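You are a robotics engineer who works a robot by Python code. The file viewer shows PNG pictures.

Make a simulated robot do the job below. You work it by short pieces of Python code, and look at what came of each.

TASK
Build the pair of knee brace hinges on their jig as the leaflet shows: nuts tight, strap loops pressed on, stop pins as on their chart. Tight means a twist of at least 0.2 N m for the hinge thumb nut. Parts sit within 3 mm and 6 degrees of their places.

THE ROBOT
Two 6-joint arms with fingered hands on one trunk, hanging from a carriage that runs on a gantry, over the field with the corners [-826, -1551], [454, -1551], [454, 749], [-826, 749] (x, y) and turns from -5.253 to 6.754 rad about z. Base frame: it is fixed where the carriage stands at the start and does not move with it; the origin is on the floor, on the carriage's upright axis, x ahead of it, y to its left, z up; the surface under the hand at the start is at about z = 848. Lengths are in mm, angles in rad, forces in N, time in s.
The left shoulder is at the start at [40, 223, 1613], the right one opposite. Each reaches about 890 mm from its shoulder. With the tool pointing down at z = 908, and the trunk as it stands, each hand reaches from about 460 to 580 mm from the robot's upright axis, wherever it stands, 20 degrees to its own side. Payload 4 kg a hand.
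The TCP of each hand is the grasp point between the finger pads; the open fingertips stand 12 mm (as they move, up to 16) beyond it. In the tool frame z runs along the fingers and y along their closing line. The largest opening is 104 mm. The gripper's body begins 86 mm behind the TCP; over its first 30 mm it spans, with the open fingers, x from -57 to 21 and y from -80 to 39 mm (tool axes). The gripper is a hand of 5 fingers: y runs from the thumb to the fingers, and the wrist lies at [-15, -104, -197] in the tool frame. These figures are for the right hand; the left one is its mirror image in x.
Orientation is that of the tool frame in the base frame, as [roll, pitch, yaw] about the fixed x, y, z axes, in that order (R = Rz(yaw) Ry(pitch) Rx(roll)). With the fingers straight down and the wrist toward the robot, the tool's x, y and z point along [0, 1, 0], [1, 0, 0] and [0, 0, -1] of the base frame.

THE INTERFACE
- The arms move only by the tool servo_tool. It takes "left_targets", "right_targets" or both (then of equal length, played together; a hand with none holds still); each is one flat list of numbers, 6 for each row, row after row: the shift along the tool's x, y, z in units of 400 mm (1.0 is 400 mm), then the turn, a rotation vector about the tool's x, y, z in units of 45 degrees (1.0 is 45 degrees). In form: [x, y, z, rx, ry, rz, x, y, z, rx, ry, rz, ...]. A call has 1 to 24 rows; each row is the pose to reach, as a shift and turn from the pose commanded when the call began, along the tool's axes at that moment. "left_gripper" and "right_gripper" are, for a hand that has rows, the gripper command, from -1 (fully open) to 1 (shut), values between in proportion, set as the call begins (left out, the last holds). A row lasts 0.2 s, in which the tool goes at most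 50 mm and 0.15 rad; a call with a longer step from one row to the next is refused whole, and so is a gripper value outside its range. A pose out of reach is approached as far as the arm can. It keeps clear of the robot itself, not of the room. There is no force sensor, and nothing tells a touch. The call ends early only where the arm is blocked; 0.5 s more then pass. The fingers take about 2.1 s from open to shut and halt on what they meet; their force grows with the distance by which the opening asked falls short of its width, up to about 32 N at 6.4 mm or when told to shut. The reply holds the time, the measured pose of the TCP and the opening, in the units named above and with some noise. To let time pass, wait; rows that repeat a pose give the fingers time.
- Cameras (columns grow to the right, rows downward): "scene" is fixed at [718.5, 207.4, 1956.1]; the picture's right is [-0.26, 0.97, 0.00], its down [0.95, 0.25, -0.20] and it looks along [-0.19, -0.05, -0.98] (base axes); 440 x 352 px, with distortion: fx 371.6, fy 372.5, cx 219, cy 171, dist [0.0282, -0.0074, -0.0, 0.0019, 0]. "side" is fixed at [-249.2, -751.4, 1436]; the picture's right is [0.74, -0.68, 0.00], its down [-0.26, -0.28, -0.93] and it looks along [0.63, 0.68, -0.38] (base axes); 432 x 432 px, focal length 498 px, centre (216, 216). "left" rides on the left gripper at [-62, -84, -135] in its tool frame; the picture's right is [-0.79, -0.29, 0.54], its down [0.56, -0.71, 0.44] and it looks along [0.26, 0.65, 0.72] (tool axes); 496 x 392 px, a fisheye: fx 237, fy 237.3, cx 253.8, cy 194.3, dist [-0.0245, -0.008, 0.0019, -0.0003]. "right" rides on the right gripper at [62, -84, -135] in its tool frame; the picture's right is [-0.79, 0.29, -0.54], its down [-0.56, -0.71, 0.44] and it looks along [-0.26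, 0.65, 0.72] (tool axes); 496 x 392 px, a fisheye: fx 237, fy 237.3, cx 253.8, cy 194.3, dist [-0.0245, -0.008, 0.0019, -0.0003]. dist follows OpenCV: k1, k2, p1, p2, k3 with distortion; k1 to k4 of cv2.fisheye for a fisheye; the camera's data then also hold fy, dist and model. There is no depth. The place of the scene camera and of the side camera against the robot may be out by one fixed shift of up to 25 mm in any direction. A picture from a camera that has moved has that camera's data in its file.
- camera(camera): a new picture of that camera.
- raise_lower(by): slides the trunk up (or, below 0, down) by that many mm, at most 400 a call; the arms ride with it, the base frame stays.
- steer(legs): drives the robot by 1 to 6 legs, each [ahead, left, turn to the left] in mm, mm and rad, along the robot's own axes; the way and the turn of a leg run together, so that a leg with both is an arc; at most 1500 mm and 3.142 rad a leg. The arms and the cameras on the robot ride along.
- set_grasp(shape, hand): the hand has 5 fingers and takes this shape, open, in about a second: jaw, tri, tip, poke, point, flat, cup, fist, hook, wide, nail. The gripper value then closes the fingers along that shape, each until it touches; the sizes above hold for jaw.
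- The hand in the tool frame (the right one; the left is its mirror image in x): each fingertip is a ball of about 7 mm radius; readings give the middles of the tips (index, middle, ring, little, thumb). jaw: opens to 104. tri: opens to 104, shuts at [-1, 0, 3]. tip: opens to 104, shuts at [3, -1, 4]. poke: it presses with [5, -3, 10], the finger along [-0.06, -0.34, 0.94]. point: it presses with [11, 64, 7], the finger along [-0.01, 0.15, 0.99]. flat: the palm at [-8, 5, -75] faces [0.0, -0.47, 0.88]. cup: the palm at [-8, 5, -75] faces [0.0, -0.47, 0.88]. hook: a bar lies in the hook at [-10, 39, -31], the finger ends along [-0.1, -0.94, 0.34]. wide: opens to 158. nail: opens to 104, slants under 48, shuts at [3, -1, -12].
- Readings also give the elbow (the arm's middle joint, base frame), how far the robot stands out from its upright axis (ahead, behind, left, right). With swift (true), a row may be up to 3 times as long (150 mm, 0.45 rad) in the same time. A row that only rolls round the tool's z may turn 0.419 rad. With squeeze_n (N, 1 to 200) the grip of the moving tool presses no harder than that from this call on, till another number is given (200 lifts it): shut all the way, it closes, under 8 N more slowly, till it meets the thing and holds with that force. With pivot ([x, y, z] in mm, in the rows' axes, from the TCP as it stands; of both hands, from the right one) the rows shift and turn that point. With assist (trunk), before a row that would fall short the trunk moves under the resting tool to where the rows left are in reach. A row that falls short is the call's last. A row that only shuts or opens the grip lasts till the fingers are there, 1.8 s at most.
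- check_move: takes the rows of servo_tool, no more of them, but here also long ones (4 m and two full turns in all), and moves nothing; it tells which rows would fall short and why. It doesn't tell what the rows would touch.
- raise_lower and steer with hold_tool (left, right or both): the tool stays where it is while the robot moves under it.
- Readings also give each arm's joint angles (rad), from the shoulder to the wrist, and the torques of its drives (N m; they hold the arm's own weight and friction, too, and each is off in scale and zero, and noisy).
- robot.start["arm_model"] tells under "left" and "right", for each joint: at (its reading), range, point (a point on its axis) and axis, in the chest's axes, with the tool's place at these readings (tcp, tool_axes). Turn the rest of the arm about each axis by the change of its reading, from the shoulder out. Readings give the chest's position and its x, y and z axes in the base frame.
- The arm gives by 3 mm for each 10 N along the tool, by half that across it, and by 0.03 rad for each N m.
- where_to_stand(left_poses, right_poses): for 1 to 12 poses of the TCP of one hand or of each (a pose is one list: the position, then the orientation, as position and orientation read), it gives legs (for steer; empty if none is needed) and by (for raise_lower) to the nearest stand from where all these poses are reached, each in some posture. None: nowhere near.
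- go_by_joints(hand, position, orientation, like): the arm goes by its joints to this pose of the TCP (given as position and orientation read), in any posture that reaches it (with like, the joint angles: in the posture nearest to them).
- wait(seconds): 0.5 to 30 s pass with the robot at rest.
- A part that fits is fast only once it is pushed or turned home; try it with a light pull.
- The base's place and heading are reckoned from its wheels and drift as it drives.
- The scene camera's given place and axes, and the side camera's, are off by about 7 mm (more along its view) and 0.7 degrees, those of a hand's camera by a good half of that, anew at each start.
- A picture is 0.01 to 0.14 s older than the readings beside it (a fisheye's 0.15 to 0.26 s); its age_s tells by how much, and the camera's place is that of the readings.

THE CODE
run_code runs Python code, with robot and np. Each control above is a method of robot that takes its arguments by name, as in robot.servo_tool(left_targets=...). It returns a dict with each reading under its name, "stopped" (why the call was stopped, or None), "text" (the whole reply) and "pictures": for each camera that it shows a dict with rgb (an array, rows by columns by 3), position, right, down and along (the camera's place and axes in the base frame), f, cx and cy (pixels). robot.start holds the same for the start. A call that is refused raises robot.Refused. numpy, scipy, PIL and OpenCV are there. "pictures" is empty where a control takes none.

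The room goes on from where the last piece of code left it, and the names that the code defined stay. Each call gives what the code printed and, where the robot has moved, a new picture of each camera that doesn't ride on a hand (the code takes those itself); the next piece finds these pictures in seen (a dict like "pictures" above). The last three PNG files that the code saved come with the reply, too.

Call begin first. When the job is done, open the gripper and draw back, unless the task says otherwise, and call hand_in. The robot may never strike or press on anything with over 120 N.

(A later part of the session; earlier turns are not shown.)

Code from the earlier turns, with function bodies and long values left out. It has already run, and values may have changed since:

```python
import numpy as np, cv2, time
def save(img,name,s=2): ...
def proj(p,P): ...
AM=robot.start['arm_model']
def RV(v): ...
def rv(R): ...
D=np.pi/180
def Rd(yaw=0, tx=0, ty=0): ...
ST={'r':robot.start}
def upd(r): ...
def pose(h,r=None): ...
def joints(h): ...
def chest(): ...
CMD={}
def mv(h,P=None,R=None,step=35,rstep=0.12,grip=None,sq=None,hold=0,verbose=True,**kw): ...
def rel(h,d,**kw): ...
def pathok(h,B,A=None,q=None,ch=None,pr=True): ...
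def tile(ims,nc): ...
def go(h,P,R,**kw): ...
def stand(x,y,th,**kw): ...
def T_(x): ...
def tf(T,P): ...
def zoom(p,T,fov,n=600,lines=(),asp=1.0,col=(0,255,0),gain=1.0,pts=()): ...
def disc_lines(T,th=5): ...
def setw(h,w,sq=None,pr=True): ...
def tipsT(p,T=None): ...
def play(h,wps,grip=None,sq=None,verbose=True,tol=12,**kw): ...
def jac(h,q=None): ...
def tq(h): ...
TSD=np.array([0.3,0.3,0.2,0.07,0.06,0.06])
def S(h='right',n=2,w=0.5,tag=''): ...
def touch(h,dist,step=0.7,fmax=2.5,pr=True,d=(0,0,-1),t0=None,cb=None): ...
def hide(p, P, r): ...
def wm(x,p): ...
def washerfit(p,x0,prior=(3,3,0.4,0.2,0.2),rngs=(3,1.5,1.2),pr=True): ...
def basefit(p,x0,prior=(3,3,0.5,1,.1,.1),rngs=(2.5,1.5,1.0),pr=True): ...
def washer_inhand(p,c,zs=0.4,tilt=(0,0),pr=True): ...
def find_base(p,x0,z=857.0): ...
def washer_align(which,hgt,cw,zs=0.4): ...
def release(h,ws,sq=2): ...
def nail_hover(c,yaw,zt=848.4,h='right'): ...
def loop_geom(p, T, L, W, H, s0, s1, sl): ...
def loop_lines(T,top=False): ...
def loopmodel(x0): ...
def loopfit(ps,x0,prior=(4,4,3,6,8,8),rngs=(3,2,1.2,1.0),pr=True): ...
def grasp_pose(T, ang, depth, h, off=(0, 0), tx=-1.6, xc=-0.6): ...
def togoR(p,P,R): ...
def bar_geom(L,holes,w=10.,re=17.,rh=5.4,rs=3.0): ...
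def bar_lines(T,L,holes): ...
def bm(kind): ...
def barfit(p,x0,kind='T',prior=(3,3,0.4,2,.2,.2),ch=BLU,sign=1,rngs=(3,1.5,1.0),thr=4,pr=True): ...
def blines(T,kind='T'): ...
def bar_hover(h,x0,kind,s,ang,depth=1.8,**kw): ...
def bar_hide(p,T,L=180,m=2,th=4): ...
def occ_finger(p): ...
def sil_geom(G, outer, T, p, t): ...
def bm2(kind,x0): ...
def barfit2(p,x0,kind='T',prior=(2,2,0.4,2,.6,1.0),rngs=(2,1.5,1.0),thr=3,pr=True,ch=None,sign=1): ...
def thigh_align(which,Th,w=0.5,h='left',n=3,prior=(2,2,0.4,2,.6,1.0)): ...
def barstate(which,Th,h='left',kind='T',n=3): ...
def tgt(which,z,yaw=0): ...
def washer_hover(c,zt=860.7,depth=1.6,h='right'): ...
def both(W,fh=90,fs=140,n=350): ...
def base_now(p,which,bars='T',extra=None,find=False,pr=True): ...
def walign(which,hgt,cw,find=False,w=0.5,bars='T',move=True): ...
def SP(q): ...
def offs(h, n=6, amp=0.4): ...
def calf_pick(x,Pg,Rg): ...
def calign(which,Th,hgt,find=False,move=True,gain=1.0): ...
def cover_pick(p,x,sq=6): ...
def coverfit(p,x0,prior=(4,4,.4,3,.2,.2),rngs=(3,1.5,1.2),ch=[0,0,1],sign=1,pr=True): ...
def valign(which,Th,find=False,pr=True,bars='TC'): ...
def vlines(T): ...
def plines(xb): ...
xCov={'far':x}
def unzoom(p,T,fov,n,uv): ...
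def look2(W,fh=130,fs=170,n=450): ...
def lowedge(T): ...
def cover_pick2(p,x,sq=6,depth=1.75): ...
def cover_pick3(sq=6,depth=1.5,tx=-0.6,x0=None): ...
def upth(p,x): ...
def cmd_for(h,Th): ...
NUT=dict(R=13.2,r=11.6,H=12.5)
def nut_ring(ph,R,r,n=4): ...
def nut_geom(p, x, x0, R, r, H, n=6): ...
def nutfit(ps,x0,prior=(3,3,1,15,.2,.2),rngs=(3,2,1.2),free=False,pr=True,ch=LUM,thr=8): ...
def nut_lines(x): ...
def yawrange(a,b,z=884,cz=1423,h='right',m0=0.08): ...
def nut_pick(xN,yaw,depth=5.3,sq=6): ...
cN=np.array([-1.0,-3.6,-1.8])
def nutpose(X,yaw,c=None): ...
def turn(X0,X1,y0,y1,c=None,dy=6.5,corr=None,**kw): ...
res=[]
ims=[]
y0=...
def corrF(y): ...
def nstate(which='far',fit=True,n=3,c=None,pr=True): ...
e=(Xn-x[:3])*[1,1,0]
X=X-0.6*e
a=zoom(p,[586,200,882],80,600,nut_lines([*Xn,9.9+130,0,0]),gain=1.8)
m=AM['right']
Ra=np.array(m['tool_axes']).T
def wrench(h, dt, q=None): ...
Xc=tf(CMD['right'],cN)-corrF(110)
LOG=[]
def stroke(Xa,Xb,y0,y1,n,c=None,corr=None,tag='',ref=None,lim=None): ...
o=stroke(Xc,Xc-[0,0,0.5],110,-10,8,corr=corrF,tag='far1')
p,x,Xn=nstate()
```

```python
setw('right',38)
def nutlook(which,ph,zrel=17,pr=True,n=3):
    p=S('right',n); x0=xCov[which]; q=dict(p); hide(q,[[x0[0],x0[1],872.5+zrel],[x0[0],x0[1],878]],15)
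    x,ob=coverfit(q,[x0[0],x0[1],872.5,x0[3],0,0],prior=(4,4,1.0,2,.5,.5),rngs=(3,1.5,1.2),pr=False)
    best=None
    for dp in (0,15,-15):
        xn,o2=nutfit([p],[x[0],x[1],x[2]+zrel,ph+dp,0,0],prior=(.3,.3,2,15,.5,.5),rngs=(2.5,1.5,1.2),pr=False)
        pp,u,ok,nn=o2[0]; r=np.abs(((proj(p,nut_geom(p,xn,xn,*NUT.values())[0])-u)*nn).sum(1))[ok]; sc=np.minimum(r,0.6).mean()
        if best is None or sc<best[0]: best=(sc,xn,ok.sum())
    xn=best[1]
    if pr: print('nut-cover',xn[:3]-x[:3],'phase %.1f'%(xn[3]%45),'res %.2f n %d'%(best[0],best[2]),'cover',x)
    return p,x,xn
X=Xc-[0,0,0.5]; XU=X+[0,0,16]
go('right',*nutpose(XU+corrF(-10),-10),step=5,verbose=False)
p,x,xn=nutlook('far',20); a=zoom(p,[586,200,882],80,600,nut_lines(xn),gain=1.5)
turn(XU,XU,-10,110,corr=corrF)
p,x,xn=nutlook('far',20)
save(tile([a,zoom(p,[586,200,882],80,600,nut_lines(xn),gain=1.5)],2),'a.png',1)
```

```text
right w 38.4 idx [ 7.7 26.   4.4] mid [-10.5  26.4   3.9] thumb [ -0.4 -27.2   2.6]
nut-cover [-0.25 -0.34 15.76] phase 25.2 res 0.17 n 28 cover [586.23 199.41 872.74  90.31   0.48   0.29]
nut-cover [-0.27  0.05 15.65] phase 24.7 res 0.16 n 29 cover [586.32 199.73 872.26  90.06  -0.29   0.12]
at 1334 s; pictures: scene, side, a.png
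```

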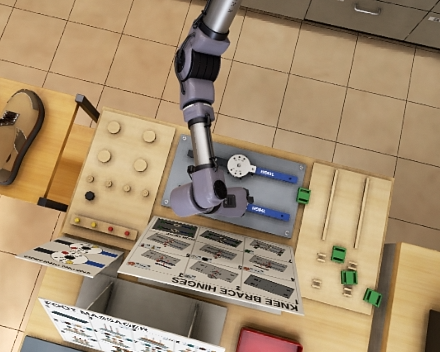

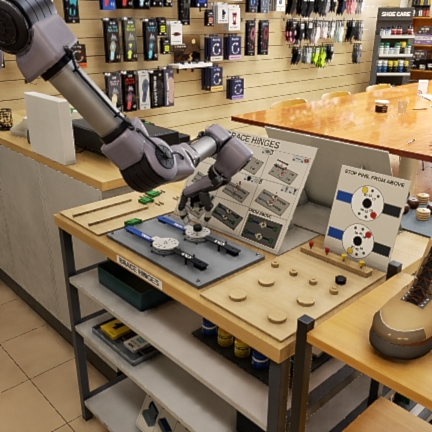

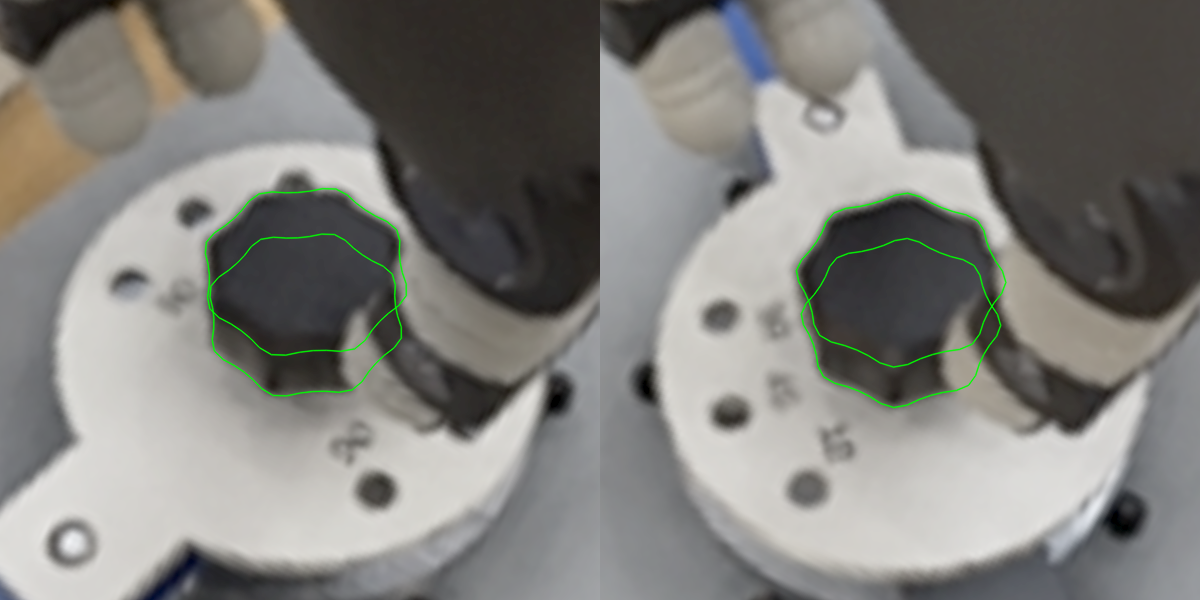

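```python
Xc=X+[-0.0,-0.1,-0.8]
def dryref(X,y0,y1,n,reps=2,corr=None):
    rows=[]
    for k in range(reps):
        Xk=X+[0,0,0.3*k]; go('right',*nutpose(Xk+corr(y0+4),y0+4),step=5,verbose=False); go('right',*nutpose(Xk+corr(y0),y0),verbose=False)
        rows+=stroke(Xk,Xk,y0,y1,n+k,corr=corr,tag='dry'); turn(Xk,Xk,y1,y0,corr=corr)
    ys=np.array([r['y'] for r in rows]); T=np.array([r['tq'] for r in rows]); co=[np.polyfit(ys/100,T[:,j],4 if j<4 else 3) for j in range(6)]
    f=lambda y: np.array([np.polyval(c_,y/100) for c_ in co]); print('ref residual',np.std(T-np.array([f(y) for y in ys]),0))
    return f,rows
refF,rowsF=dryref(Xc,110,-10,12,2,corrF)
for r in LOG[0][1]: print(r['y'],wrench('right',r['tq']-refF(r['y']),r['q'])[0])
def grip_turn(X,dz,y0,y1,n,sq,ref,corr,lim=0.3,tag=''):
    go('right',*nutpose(X+corr(y0),y0),step=5,verbose=False); setw('right',31,pr=False)
    play('right',[CMD['right']],grip=1,sq=sq,verbose=False); upd(robot.wait(seconds=0.6)); print('grip w',ST['r']['right_width'],np.array(ST['r']['right_fingertips'])[[0,1,4]].ravel())
    o=stroke(X,X-[0,0,dz],y0,y1,n,corr=corr,tag=tag,ref=ref,lim=lim)
    for r in o: print('%5.0f'%r['y'],'F',r['W'][:3].round(1),'Mz %.2f'%r['W'][5],'t6 %.2f'%((r['tq']-ref(r['y']))[5]/0.8),'dRz %.2f'%r['dR'][2],r['w'])
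    return o
o=grip_turn(Xc,0.5,110,-10,12,10,refF,corrF,tag='far2')
p,x,Xn=nstate()
save(zoom(p,[586,200,882],80,600,gain=1.8),'a.png',1)
```

```text
ref residual [0.35 0.45 0.36 0.06 0.07 0.05]
95.0 [-3.2  -0.3   3.32 -0.09  0.01  0.12]
80.0 [-2.7  -1.32  3.6   0.02 -0.09 -0.1 ]
65.0 [-2.08  1.63  3.26 -0.02 -0.01  0.08]
50.0 [-3.3  -0.28  4.74 -0.05 -0.03 -0.02]
35.0 [-2.08  0.3   3.51 -0.02  0.06 -0.  ]
20.0 [-1.89  0.1   3.57  0.02 -0.04  0.08]
5.0 [-2.16 -0.03  4.07  0.06 -0.07  0.06]
-10.0 [-1.66 -1.35  4.77  0.07 -0.02  0.16]
grip w 17.5 [  5.7  11.6   5.4  -9.9  13.4   3.2  -0.9 -22.8   3.3]
  100 F [-1.5 -0.3  1.6] Mz 0.09 t6 -0.16 dRz 0.18 17.3
   90 F [-1.4 -0.4  2. ] Mz -0.01 t6 -0.11 dRz 0.03 17.3
   80 F [-1.2  0.6  0.8] Mz -0.03 t6 -0.13 dRz -0.06 17.1
   70 F [-1.7  0.1 -0. ] Mz -0.02 t6 -0.09 dRz 0.14 17.6
   60 F [-0.3  0.3 -0. ] Mz 0.11 t6 0.12 dRz -0.06 16.7
   50 F [-1.1 -0.3  0.8] Mz 0.01 t6 -0.00 dRz -0.03 16.4
   40 F [ 2.2  0.6 -3.2] Mz -0.04 t6 -0.01 dRz -0.05 16.4
   30 F [-0.  -0.4 -1.1] Mz -0.02 t6 -0.03 dRz 0.15 16.4
   20 F [-1.1 -1.1  1.4] Mz 0.14 t6 0.06 dRz 0.06 16.4
   10 F [-2.  -0.3  1.8] Mz 0.07 t6 -0.01 dRz -0.13 17.6
    0 F [-0.1  0.1 -0.4] Mz -0.07 t6 -0.03 dRz -0.10 17.6
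  -10 F [-1.8 -0.7  1.2] Mz 0.14 t6 0.10 dRz 0.04 16.5
nut-cover [ 0.23  0.67 14.62] cover [585.64 200.46 872.91  89.65  -0.43   0.83] n 80 w 16.5
at 1379 s; pictures: scene, side, a.png
```

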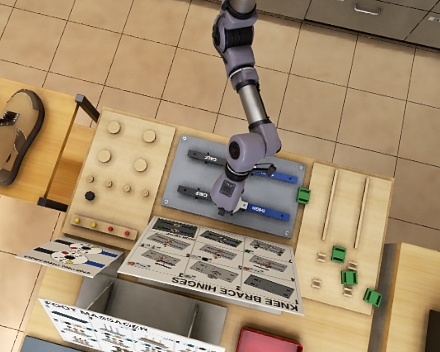

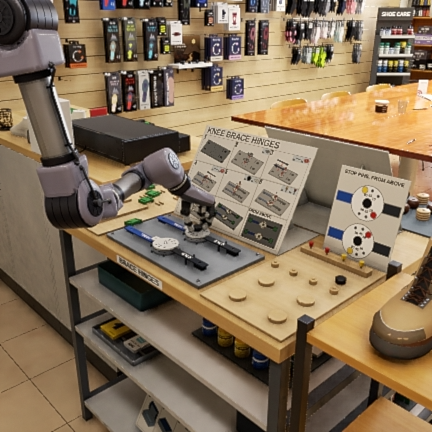

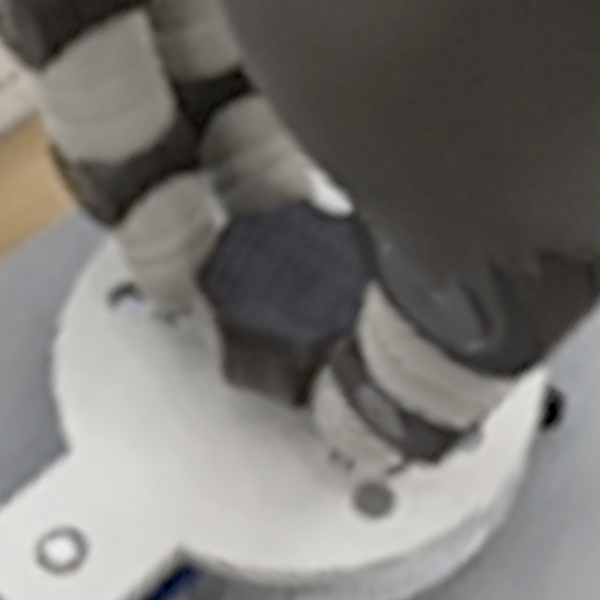

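```python
def reset_look(X,y1,y0,corr,which,ph,zrel):
    setw('right',38,pr=False); XU=X+[0,0,16]
    go('right',*nutpose(XU+corr(y1),y1),step=5,verbose=False)
    p,x,xn=nutlook(which,ph,zrel); a=zoom(p,[*x[:2],882],80,450,nut_lines(xn),gain=1.5)
    turn(XU,XU,y1,y0,corr=corr); p,x,xn=nutlook(which,xn[3],zrel)
    return xn,x,[a,zoom(p,[*x[:2],882],80,450,nut_lines(xn),gain=1.5)]
xn,x,ims=reset_look(Xc,-10,110,corrF,'far',(24.7-120)%45,15)
Xc=Xc-[0,0,0.4]
o=grip_turn(Xc,0.4,110,-10,12,10,refF,corrF,tag='far3',lim=0.27)
save(tile(ims,2),'a.png',1)
```

```text
nut-cover [-0.02 -0.02 15.4 ] phase 42.6 res 0.15 n 24 cover [585.02 200.78 873.14  89.63   0.17   0.43]
nut-cover [-0.26  0.2  15.43] phase 42.2 res 0.16 n 29 cover [584.13 200.11 872.91  89.72  -0.28   0.2 ]
grip w 18.5 [  6.7  12.4   4.4  -9.5  13.    4.2   0.  -22.2   2. ]
  100 F [-2.2  0.2  1.2] Mz -0.02 t6 -0.22 dRz 0.00 16.0
   90 F [-1.5  0.3  0.2] Mz 0.06 t6 -0.07 dRz -0.03 17.1
   80 F [-3.1  1.3  2.5] Mz 0.08 t6 -0.15 dRz -0.00 17.2
   70 F [-2.4  0.1  1.1] Mz 0.02 t6 -0.03 dRz 0.08 18.5
   60 F [ 0.2  0.  -0.3] Mz 0.15 t6 0.06 dRz -0.11 17.8
   50 F [-0.3  0.9 -0.4] Mz -0.04 t6 -0.04 dRz 0.26 17.3
   40 F [-1.2 -1.1  1.1] Mz 0.10 t6 0.11 dRz 0.18 17.3
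   30 F [ 0.6  2.4 -1.6] Mz -0.02 t6 -0.02 dRz -0.08 17.2
   20 F [-1.4 -0.7  1.4] Mz 0.10 t6 0.11 dRz 0.18 17.2
   10 F [-1.6 -1.   1.7] Mz 0.12 t6 0.05 dRz -0.25 17.2
    0 F [ 0.3 -0.5 -1.1] Mz 0.10 t6 -0.01 dRz -0.16 17.1
  -10 F [-1.2 -0.5  1.7] Mz 0.28 t6 0.19 dRz -0.07 16.2
at 1401 s; pictures: scene, side, a.png
```

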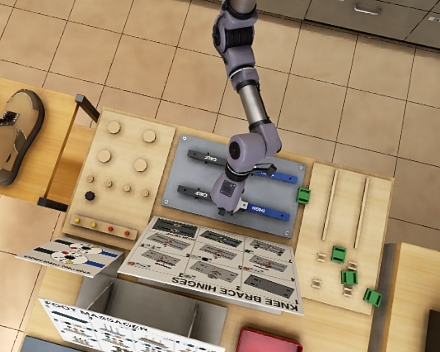

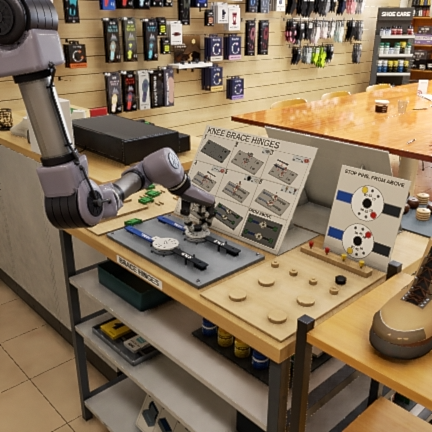

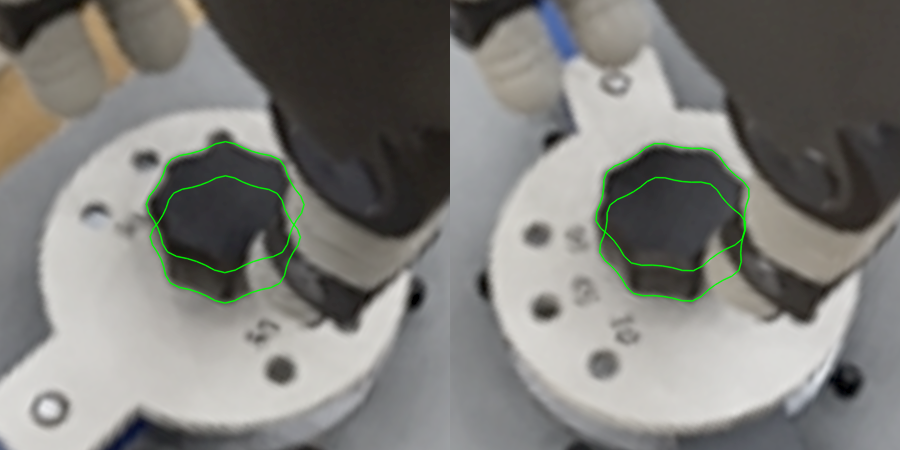

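```python
def grip_turn(X,dz,y0,y1,n,sq,ref,corr,lim=0.3,tag=''):
    go('right',*nutpose(X+corr(y0),y0),step=5,verbose=False); setw('right',31,pr=False)
    play('right',[CMD['right']],grip=1,sq=sq,verbose=False); upd(robot.wait(seconds=0.6)); w0=ST['r']['right_width']
    o=stroke(X,X-[0,0,dz],y0,y1,n,corr=corr,tag=tag,ref=ref,lim=lim)
    print(tag,'w',w0,'to yaw %.0f'%o[-1]['y'],'meanF',np.mean([r['W'][:3] for r in o],0).round(1),'\n Mz',np.round([r['W'][5] for r in o],2),'\n t6',np.round([(r['tq']-ref(r['y']))[5]/0.8 for r in o],2),'\n dRz',np.round([r['dR'][2] for r in o],2),'\n w',[r['w'] for r in o])
    return o
xn,x,ims=reset_look(Xc,-10,110,corrF,'far',(xn[3]-117)%45,15)
Xc=Xc+[-0.5,0,-0.3]
o=grip_turn(Xc,0.33,110,-10,12,10,refF,corrF,tag='far4',lim=0.3)
xn,x,ims2=reset_look(Xc,o[-1]['y'],110,corrF,'far',(xn[3]-(107-o[-1]['y']))%45,14.7)
save(tile(ims+ims2,2),'a.png',1)
```

```text
nut-cover [-0.01 -0.22 14.7 ] phase 21.2 res 0.15 n 26 cover [585.11 200.63 872.29  89.81   0.41   0.55]
nut-cover [-0.18  0.21 15.2 ] phase 20.6 res 0.16 n 28 cover [585.42 199.88 872.43  89.57  -0.33   0.18]
far4 w 17.4 to yaw -10 meanF [-0.4 -0.2 -0.1] 
 Mz [ 0.01 -0.03  0.06  0.09  0.17 -0.09 -0.04 -0.01 -0.06  0.05  0.16  0.21] 
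 t6 [ 0.03 -0.04  0.07  0.15  0.12 -0.1   0.03 -0.02  0.01  0.09  0.07  0.26] 
 dRz [ 0.18  0.03  0.23 -0.09 -0.23  0.15  0.29 -0.31  0.24 -0.19  0.07  0.04] 
 w [17.0, 18.4, 17.4, 17.2, 17.2, 17.2, 18.3, 18.4, 18.4, 18.4, 18.3, 18.3]
nut-cover [ 0.02 -0.11 14.65] phase 39.8 res 0.15 n 26 cover [585.47 200.02 872.84  89.82   0.34   0.38]
nut-cover [-0.11  0.11 14.87] phase 39.4 res 0.20 n 27 cover [585.26 199.89 872.76  89.82  -0.71   0.  ]
at 1433 s; pictures: scene, side, a.png
```

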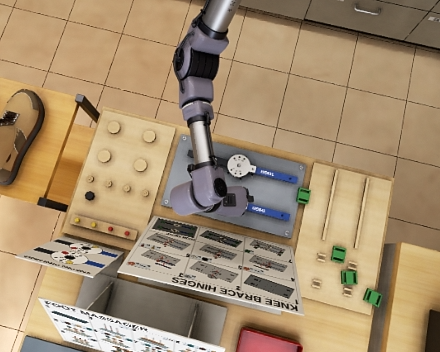

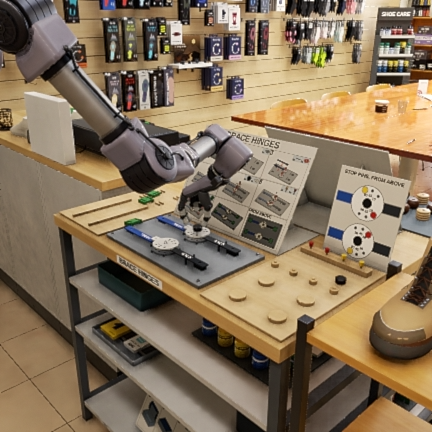

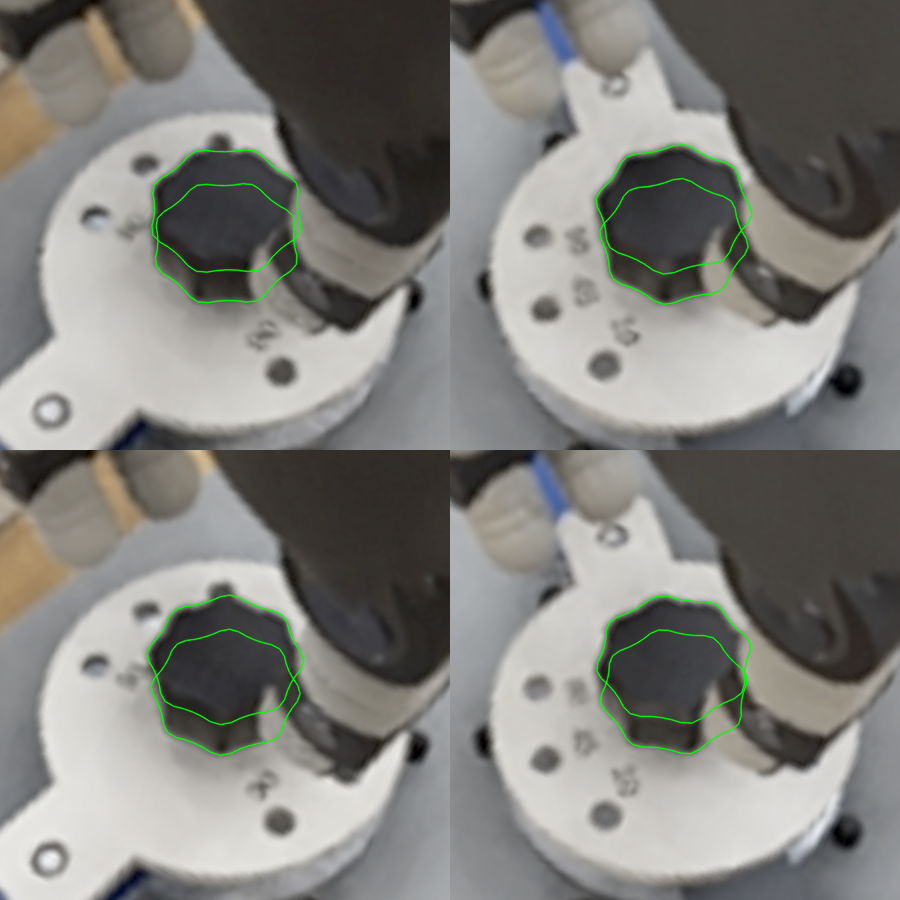

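```python
print([ (round(r['y']),round(float((r['tq']-refF(r['y']))[5]/0.8),2)) for r in rowsF if r['y']<25])
for k in (5,6):
    Xc=Xc+[0,0,-0.3]
    o=grip_turn(Xc,0.33,110,-10,12,12,refF,corrF,tag='far%d'%k,lim=0.32)
    ph0=xn[3]; xn,x,ims2=reset_look(Xc,o[-1]['y'],110,corrF,'far',(xn[3]-(107-o[-1]['y']))%45,14.3)
    print('turned (mod 45)',(ph0-xn[3])%45,'of',(110-o[-1]['y'])%45)
    if o[-1]['y']>-9: break
save(tile(ims2,2),'a.png',1)
```

```text
[(20, -0.06), (10, 0.14), (0, -0.03), (-10, 0.04), (18, 0.01), (8, 0.02), (-1, -0.07), (-10, -0.02)]
far5 w 17.5 to yaw -10 meanF [-2.4  0.5  0.4] 
 Mz [ 0.11  0.07 -0.03 -0.1   0.02  0.02  0.03  0.07  0.13  0.01  0.18  0.09] 
 t6 [-0.15 -0.11 -0.12 -0.15 -0.05 -0.04 -0.12 -0.01  0.14  0.05  0.02 -0.07] 
 dRz [ 0.   -0.09 -0.29 -0.2  -0.11 -0.08 -0.28 -0.08 -0.22 -0.13  0.13  0.1 ] 
 w [16.2, 16.0, 16.5, 16.5, 16.5, 16.5, 16.5, 16.5, 16.8, 16.8, 14.7, 14.4]
nut-cover [-0.08 -0.33 14.57] phase 17.1 res 0.16 n 25 cover [585.51 200.19 872.82  90.03   0.18   0.56]
nut-cover [ 0.02  0.03 14.48] phase 14.8 res 0.14 n 25 cover [585.14 199.02 872.84  89.8   -0.45  -0.13]
turned (mod 45) 24.65481105265183 of 30.0
far6 w 16.2 to yaw -10 meanF [-1.6  0.4  0.2] 
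 Mz [ 0.02  0.03  0.05  0.03  0.06  0.12 -0.06  0.03  0.05 -0.02  0.08  0.05] 
 t6 [-0.05 -0.11  0.03 -0.05 -0.09  0.07 -0.03  0.02  0.04 -0.12  0.08 -0.06] 
 dRz [ 0.06 -0.21 -0.23  0.03 -0.11 -0.03 -0.11 -0.19 -0.11 -0.13  0.07  0.1 ] 
 w [14.8, 14.8, 14.7, 14.8, 15.1, 15.3, 15.4, 15.4, 14.8, 14.8, 14.9, 14.9]
nut-cover [ 0.05 -0.04 14.16] phase 29.5 res 0.17 n 25 cover [585.28 199.39 873.68  90.25   0.31   0.47]
nut-cover [-0.13  0.05 14.46] phase 28.0 res 0.17 n 25 cover [584.78 197.97 873.08  89.99  -0.33   0.2 ]
turned (mod 45) 31.742491857684346 of 30.0
at 1480 s; pictures: scene, side, a.png
```

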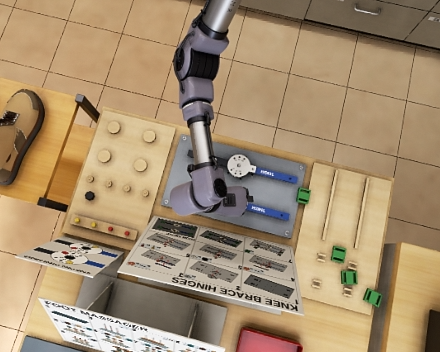

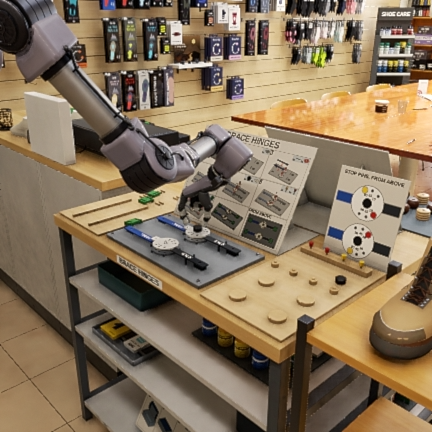

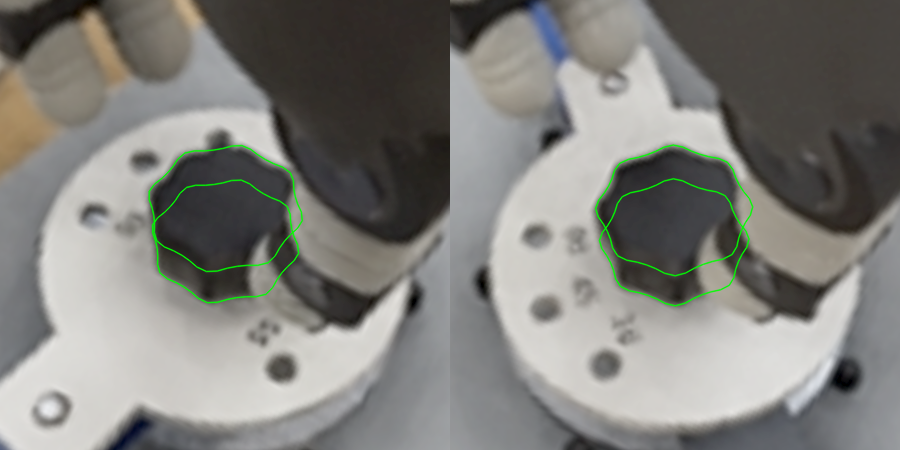

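```python
Xc=Xc+[0,0,0.4]; print(Xc)
for k in (7,8):
    o=grip_turn(Xc,0.33,110,-10,12,15,refF,corrF,tag='far%d'%k,lim=0.32)
    if o[-1]['y']>-9: break
    ph0=xn[3]; xn,x,ims2=reset_look(Xc,o[-1]['y'],110,corrF,'far',(xn[3]-(107-o[-1]['y']))%45,14.0)
    print('turned (mod 45)',(ph0-xn[3])%45,'of',(110-o[-1]['y'])%45)
p,x,Xn=nstate()
save(zoom(p,[586,200,878],110,600,disc_lines(T_(x)),gain=1.5),'a.png',1)
```

```text
[585.7 200.3 887.2]
far7 w 18.7 to yaw -10 meanF [-2.6  0.1  1.1] 
 Mz [ 0.07  0.04  0.02  0.09  0.05 -0.04 -0.03  0.03  0.2   0.1   0.1   0.07] 
 t6 [-0.04  0.08 -0.1   0.01 -0.04 -0.12 -0.08  0.03  0.12  0.03  0.05  0.  ] 
 dRz [ 0.12 -0.15 -0.18 -0.09 -0.11 -0.2  -0.4  -0.25 -0.11 -0.25 -0.1  -0.02] 
 w [19.6, 19.2, 17.4, 19.2, 17.4, 17.3, 16.9, 17.0, 16.5, 16.5, 16.6, 16.8]
nut-cover [ 0.03 -0.01 14.35] phase 42.3 res 0.16 n 26 cover [584.72 200.14 872.38  90.08   0.35   0.34]
nut-cover [ 0.28  0.06 13.8 ] phase 42.8 res 0.16 n 27 cover [585.46 199.62 872.32  89.8   -0.29   0.02]
turned (mod 45) 30.201059635476938 of 30.0
far8 w 17.4 to yaw -10 meanF [-1.7  1.2 -0.1] 
 Mz [ 0.09 -0.01  0.01 -0.03  0.02 -0.04 -0.03  0.17 -0.02  0.1   0.1   0.23] 
 t6 [-0.01 -0.16 -0.13 -0.1  -0.1  -0.14 -0.11  0.02 -0.12 -0.07 -0.12  0.06] 
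 dRz [ 0.06  0.03  0.05 -0.43 -0.17 -0.08 -0.4  -0.19 -0.11 -0.25 -0.22 -0.3 ] 
 w [15.4, 15.4, 15.4, 16.5, 16.5, 16.5, 14.9, 14.9, 14.9, 14.8, 14.8, 15.3]
nut-cover [ 0.11 -0.19 13.71] phase 19.4 res 0.18 n 27 cover [585.27 199.63 872.73  89.88   0.18   0.55]
nut-cover [ 0.19  0.02 13.74] phase 17.9 res 0.15 n 28 cover [584.27 199.29 872.7   89.68  -0.66   0.05]
turned (mod 45) 24.93063874502144 of 30.0
nut-cover [-0.81  1.27 33.87] cover [584.18 199.15 872.67  89.99  -0.52   0.53] n 81 w 38.0
at 1526 s; pictures: scene, side, a.png
```

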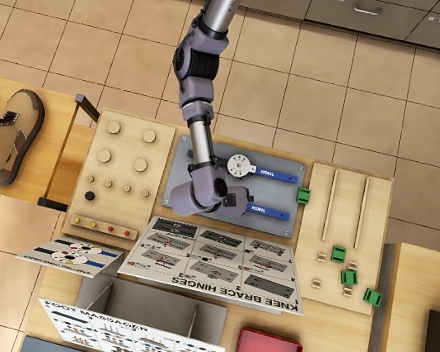

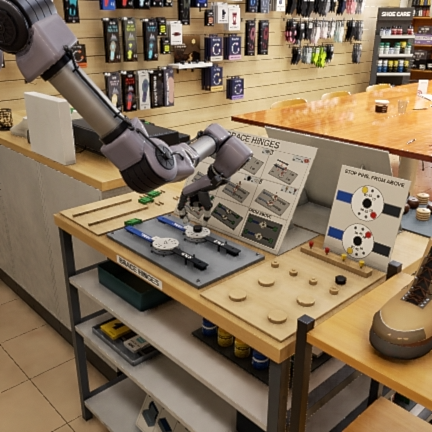

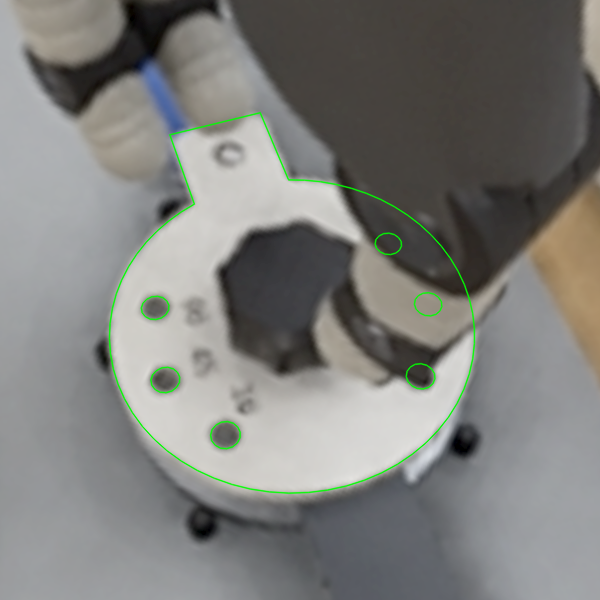

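```python
Xc=Xc+[-0.4,-0.3,0]
for k in (9,10):
    o=grip_turn(Xc,0.33,110,-10,12,15,refF,corrF,tag='far%d'%k,lim=0.32)
    if o[-1]['y']>-9: break
    ph0=xn[3]; xn,x,ims2=reset_look(Xc,o[-1]['y'],110,corrF,'far',(xn[3]-(107-o[-1]['y']))%45,13.5)
    print('turned (mod 45)',(ph0-xn[3])%45,'of',(110-o[-1]['y'])%45)
p,x,Xn=nstate()
save(zoom(p,[586,200,878],110,600,disc_lines(T_(x)),gain=1.5),'a.png',1)
```

```text
far9 w 15.9 to yaw -10 meanF [-2.2  2.1  0.6] 
 Mz [0.08 0.15 0.12 0.03 0.14 0.1  0.14 0.13 0.13 0.07 0.29 0.06] 
 t6 [-0.17 -0.09 -0.06 -0.13  0.06 -0.1  -0.06 -0.12 -0.09 -0.19  0.03 -0.16] 
 dRz [-0.17 -0.26 -0.18 -0.26 -0.4  -0.25 -0.22 -0.19 -0.34  0.04 -0.05 -0.47] 
 w [15.9, 16.5, 16.0, 15.6, 16.5, 15.8, 16.3, 16.3, 16.3, 16.3, 16.3, 16.2]
nut-cover [ 0.29  0.01 13.63] phase 29.5 res 0.20 n 30 cover [585.25 198.92 872.27  89.87  -0.07   0.27]
nut-cover [ 0.46  0.09 13.15] phase 28.9 res 0.18 n 26 cover [584.11 198.71 872.75  89.66  -0.45  -0.02]
turned (mod 45) 34.045741444735725 of 30.0
far10 w 16.9 to yaw -10 meanF [-3.5  3.8  1.9] 
 Mz [ 0.2  -0.07  0.09  0.08  0.15  0.09  0.03 -0.02 -0.01  0.04  0.17  0.06] 
 t6 [-0.19 -0.31 -0.2  -0.24 -0.2  -0.22 -0.31 -0.36 -0.38 -0.27 -0.16 -0.24] 
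 dRz [ 0.12  0.09 -0.18  0.03 -0.34 -0.2  -0.17 -0.14 -0.39 -0.25 -0.16 -0.13] 
 w [16.6, 16.0, 15.9, 15.8, 16.0, 16.2, 16.2, 16.2, 16.2, 16.2, 16.3, 16.3]
nut-cover [ 0.4   0.2  12.73] phase 9.7 res 0.16 n 30 cover [585.75 199.66 873.23  91.14   0.44   0.46]
nut-cover [ 0.33  0.09 13.48] phase 9.5 res 0.15 n 27 cover [585.35 198.62 873.05  90.95  -0.32   0.14]
turned (mod 45) 19.335920825895602 of 30.0
nut-cover [-2.22  0.63 34.6 ] cover [585.3  198.53 873.04  91.33  -0.79   0.44] n 77 w 38.5
at 1574 s; pictures: scene, side, a.png
```

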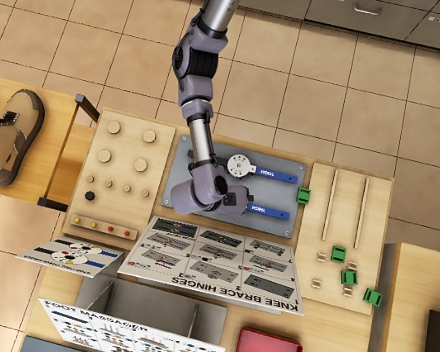

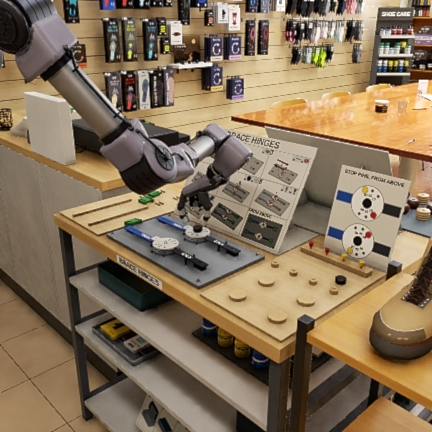

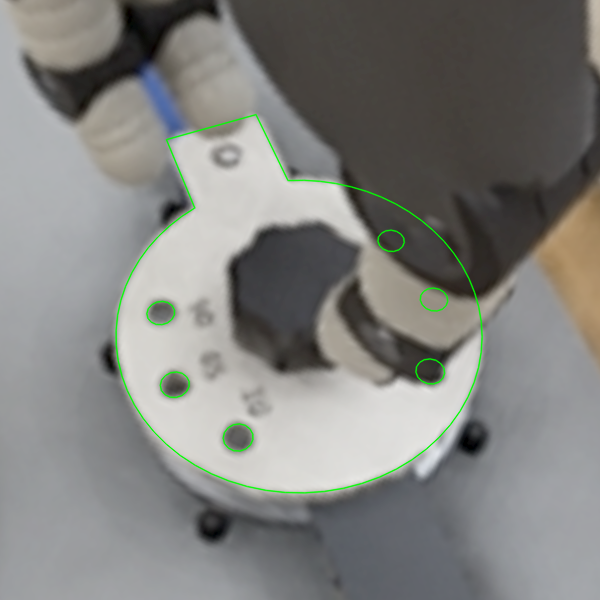

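```python
for tag,o_ in LOG: print(tag,np.mean([r['dP'] for r in o_],0),np.mean([r['dR'] for r in o_],0), 'first/last',o_[0]['dP'],o_[-1]['dP'])
print(chest()[0],pose('right')[0],CMD['right'][0])
```

```text
far1 [-0.78  0.46  0.55] [0.   0.03 0.18] first/last [-1.07  0.91  0.68] [-0.7  -0.6   0.22]
dry [ 0.27  0.66 -0.02] [ 0.03 -0.1   0.04] first/last [1.38 1.08 0.52] [-0.8   0.5  -0.58]
dry [0.24 1.26 0.16] [ 0.04 -0.01  0.05] first/last [0.93 0.9  0.32] [-0.5   2.    0.12]
far2 [-0.45  0.52  0.36] [ 0.14 -0.07  0.01] first/last [-0.72 -0.12  0.36] [-0.    1.   -0.38]
far3 [-0.6   0.39  0.24] [ 0.02 -0.03 -0.  ] first/last [ 0.18 -0.22  0.95] [-1.4   1.6  -0.28]
far4 [-0.8   0.72  1.3 ] [-0.01 -0.08  0.03] first/last [-0.62  0.98  1.75] [-0.5   0.    0.55]
far5 [-0.47  0.09  2.22] [ 0.01 -0.14 -0.11] first/last [-1.32  0.08  1.35] [ 0.2  -0.4   2.05]
far6 [-0.79  0.27  2.2 ] [-0.09 -0.26 -0.07] first/last [0.18 0.18 2.85] [-0.    0.    1.45]
far7 [-0.9  -0.91  2.75] [-0.04 -0.16 -0.14] first/last [-1.22 -1.42  1.65] [ 0.6  -1.7   2.75]
far8 [-1.84  0.44  2.95] [-0.04 -0.24 -0.17] first/last [-3.42  0.18  2.65] [-2.4  -0.7   3.25]
far9 [-1.63  0.84  3.7 ] [-0.08 -0.3  -0.23] first/last [-2.42 -1.02  3.65] [-1.    1.2   4.45]
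far10 [-2.55  1.99  5.14] [ 0.1  -0.33 -0.14] first/last [-3.52 -0.72  5.05] [0.5  4.8  5.55]
[  -2.7  320.4 1422.1] [580.4 201.7 906.5] [581.76 201.93 901.48]
at 1574 s; pictures: none, as the robot has not moved
```

```python
def resync(h,n=5,amp=0.35):
    P0,R_=CMD[h]; d=[]; r=[]
    for k in range(n+1):
        a=2*np.pi*k/n; mv(h,P0+(amp*np.array([np.cos(a),np.sin(a),0.5*(-1)**k]) if k<n else 0),verbose=False); P,R=pose(h); d.append(P-CMD[h][0]); r.append(rv(R@CMD[h][1].T))
    d=np.mean(d,0); r=np.mean(r,0); CMD[h]=(P0+d,RV(r)@R_); print('resync',d,r/D)
def centre(which,X,corr,ys=(110,50,-10),back=110,zrel=13.3,ph=0):
    # hover over the nut, and shift X so that the held-nut point runs on the hinge axis
    XU=X+[0,0,16]; es=[]; y0=ys[0]; go('right',*nutpose(XU+corr(y0),y0),step=5,verbose=False); hs=[]
    for y in ys:
        if y!=y0: turn(XU,XU,y0,y,corr=corr)
        y0=y; p,x,xn=nutlook(which,ph,zrel,pr=False); ph=xn[3]; e=tf(p['T'],cN)-x[:3]; es.append(e); hs.append(xn[2]-x[2]); print(y,'e',e,'h %.2f ph %.1f'%(hs[-1],ph%45),x[:4])
    if back!=y0: turn(XU,XU,y0,back,corr=corr)
    e=np.mean(es,0); return X-[e[0],e[1],e[2]-16-14.3],xn
resync('right')
Xc,xn=centre('far',Xc,corrF,ph=9.5); print(Xc)
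o=grip_turn(Xc,0.3,110,-10,12,15,refF,corrF,tag='far11',lim=0.32)
print(np.mean([r['dP'] for r in o],0))
p,x,Xn=nstate()
save(zoom(p,[586,200,878],110,600,disc_lines(T_(x)),gain=1.5),'a.png',1)
```

```text
resync [-1.31 -1.03  3.57] [-0.23 -0.39 -0.6 ]
110 e [-0.78  1.46 30.6 ] h 13.42 ph 9.7 [584.56 198.71 872.99  90.9 ]
50 e [ 0.34  2.06 30.92] h 13.52 ph 9.5 [583.47 199.96 872.53  90.86]
-10 e [-0.52  2.15 31.15] h 13.03 ph 10.8 [585.39 198.69 873.4   91.18]
[585.62 198.11 886.61]
far11 w 12.3 to yaw -10 meanF [0.3 7.9 2.3] 
 Mz [ 0.04 -0.12  0.04  0.17  0.14  0.01  0.11  0.09  0.13  0.09  0.08  0.09] 
 t6 [-0.25 -0.37 -0.95 -0.25 -0.32 -0.45 -0.36 -0.38 -0.36 -0.35 -0.28 -0.27] 
 dRz [0.58 0.26 0.51 0.42 0.51 0.2  0.57 0.77 0.46 0.32 0.35 0.61] 
 w [10.9, 9.3, 5.3, 2.9, 2.6, 2.6, 2.6, 2.6, 2.6, 2.9, 2.9, 2.9]
[0.61 5.06 3.07]
nut-cover [ 6.54  2.27 15.67] cover [584.23 198.99 874.33  89.12   0.82  -2.16] n 99 w 2.9
at 1605 s; pictures: scene, side, a.png
```

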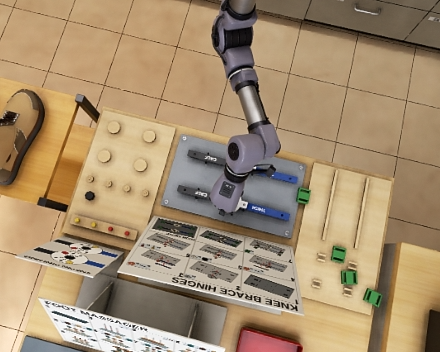

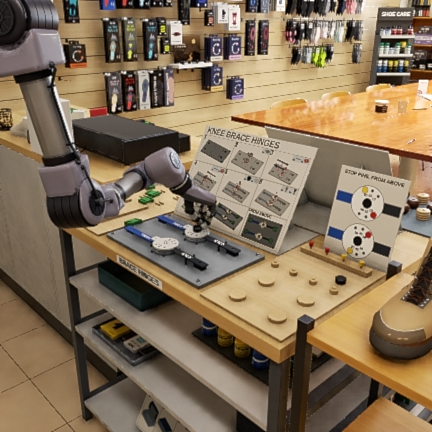

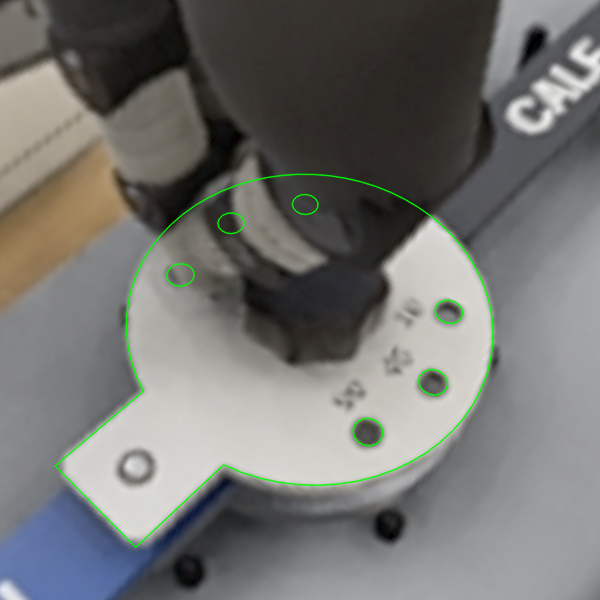

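```python
p=S('right',4); print(p['tips']); print('tips vs hinge',tipsT(p)[[0,1,4]]-[584.6,199,872.7]); print('dev',p['T'][0]-p['cmd'][0], wrench('right',tq('right')-refF(-10))[0])
for r in LOG[-1][1]: print(r['y'],r['tips'].ravel(),r['dP'],r['W'][:3].round(1))
ps=robot.camera(camera='side')['pictures']['side']
save(tile([zoom(p,[586,200,882],80,700,gain=2.0),zoom(ps,[586,200,885],150,700,gain=1.5)],2),'a.png',1)
```

```text
[[  5.9   5.8   4.4]
 [-10.4   5.4   2.8]
 [-27.9  -3.4 -64.7]
 [-42.6  -6.9 -70.4]
 [  3.3   4.1  -2.6]]
tips vs hinge [[16.78  7.54 11.48]
 [13.64 -8.48 12.89]
 [14.43  5.22 18.4 ]]
dev [5.41 3.55 3.73] [ 5.45  4.7   2.32 -0.02 -0.03  0.12]
100.0 [  6.    8.2   4.   -9.6  13.3   3.7  -0.2 -15.7   3.2] [-2.24  0.07  0.43] [-2.6  0.9  0.2]
90.0 [  5.5   6.3   3.7  -9.7  11.7   3.9   1.9 -14.6   2.5] [-2.95 -0.93 -0.14] [-6.1 -2.   2.8]
80.0 [  7.1   7.4   5.8 -10.    6.1   2.9   1.3   2.7  -4. ] [-8.19  5.48  4.38] [-16.6   6.7  12.4]
70.0 [ 6.5  7.1  4.8 -9.5  6.2  3.6  3.2  5.4 -3.6] [-0.24  6.81  2.61] [ 0.2 12.6  1. ]
60.0 [ 6.5  7.1  4.8 -9.5  6.2  3.6  3.2  5.4 -3.6] [-1.28  7.06  3.13] [-0.9 12.6  1.7]
50.0 [ 6.5  7.1  4.8 -9.5  6.2  3.6  3.2  5.4 -3.6] [1.21 7.61 1.76] [ 2.6 14.2 -1.1]
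40.0 [ 6.5  7.1  4.8 -9.5  6.2  3.6  3.2  5.4 -3.6] [2.24 7.17 2.28] [ 3.1 12.6 -1.3]
30.0 [ 6.5  7.1  4.8 -9.5  6.2  3.6  3.2  5.4 -3.6] [2.65 7.52 4.31] [ 3.2 10.4  2.4]
20.0 [ 6.5  7.1  4.8 -9.5  6.2  3.6  3.3  4.9 -2.7] [2.93 7.06 4.73] [3.5 9.4 2.8]
10.0 [  5.9   5.8   4.4 -10.4   5.4   2.8   3.3   4.9  -2.7] [3.   4.66 4.26] [6.8 7.5 1.1]
0.0 [  5.9   5.8   4.4 -10.4   5.4   2.8   3.3   4.1  -2.6] [4.38 4.71 4.08] [4.2 5.  4.4]
-10.0 [  5.9   5.8   4.4 -10.4   5.4   2.8   3.3   4.1  -2.6] [5.77 3.49 5.01] [6.2 4.7 1.6]
at 1605 s; pictures: scene, side, a.png
```

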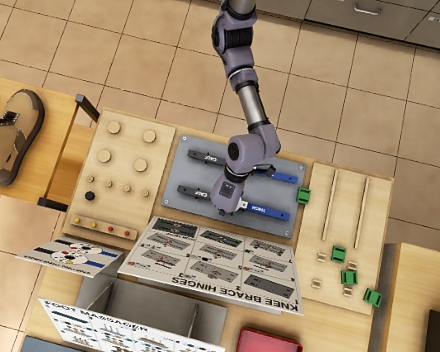

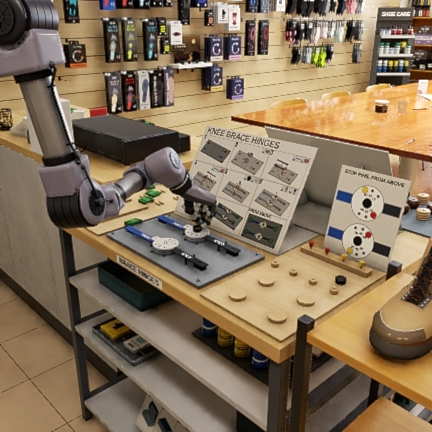

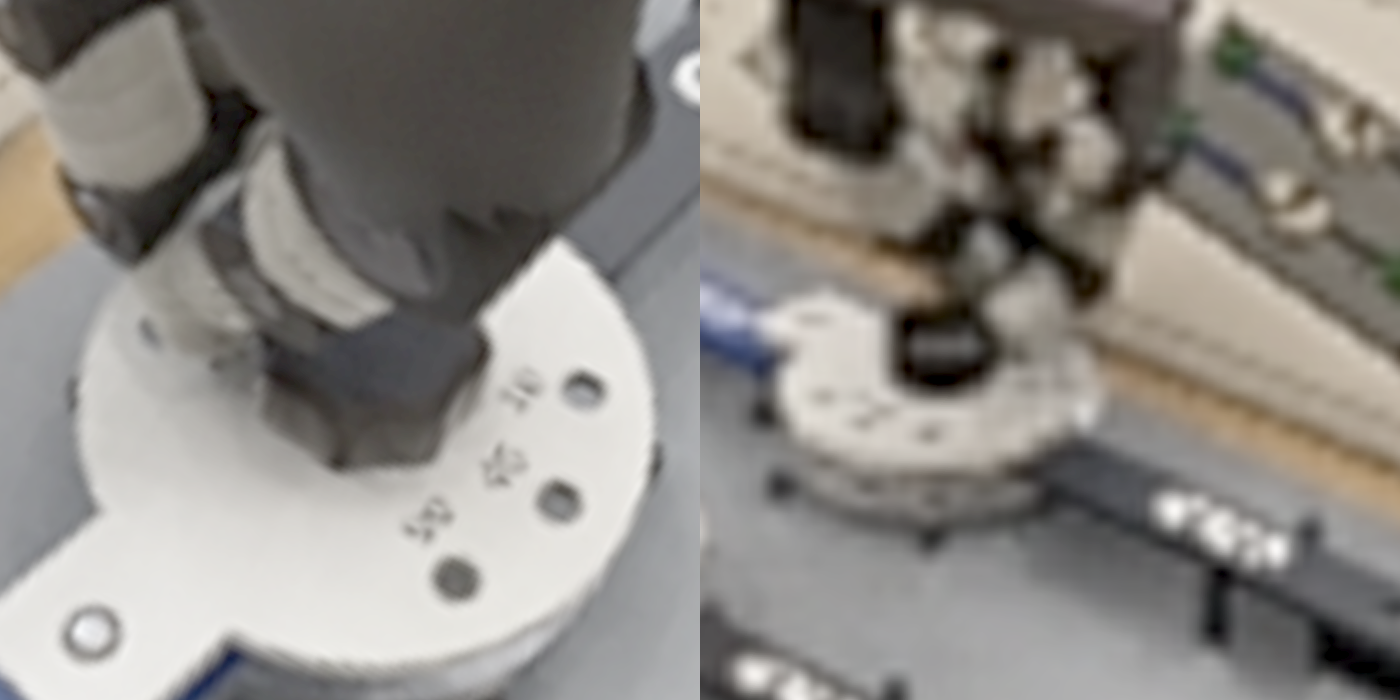

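```python
play('right',[CMD['right']],grip=1,sq=2,verbose=False)
rel('right',[6,2,1],step=2,verbose=False); print(wrench('right',tq('right')-refF(-10))[0])
rel('right',[2,0,16],step=3,verbose=False); setw('right',38,sq=200)
resync('right')
go('right',*nutpose([585,175,912],-10),step=8,verbose=False)
p,x,xn=nutlook('far',10,13.3); xnear,ob=coverfit(p,[473.5,199.5,872.5,90.4,0,0],prior=(3,3,1,2,1,1))
save(tile([zoom(p,[586,200,872],130,700,gain=1.5),zoom(p,[586,200,872],130,700,nut_lines(xn)+disc_lines(T_(x)),gain=1.5)],2),'a.png',1); save(p['rgb'],'b.png',2)
```

```text
[ 1.3   3.25  3.92 -0.05 -0.01  0.02]
right w 35.5 idx [ 8.2 26.6  4.1] mid [-10.5  25.5   4.3] thumb [ -0.9 -26.7   3. ]
resync [-0.58  0.07  0.23] [ 0.23 -0.03  0.39]
nut-cover [ 0.2  -0.01 13.49] phase 27.6 res 0.17 n 39 cover [583.73 199.23 872.11  89.64   0.34   0.14]
part [473.16 198.42 872.51  89.97  -0.1    0.62] edges 86 inl 0.91 holes [] hres 0.00 sd [0.06 0.07 0.3  0.15 0.46 0.73]
at 1615 s; pictures: scene, side, a.png, b.png
```

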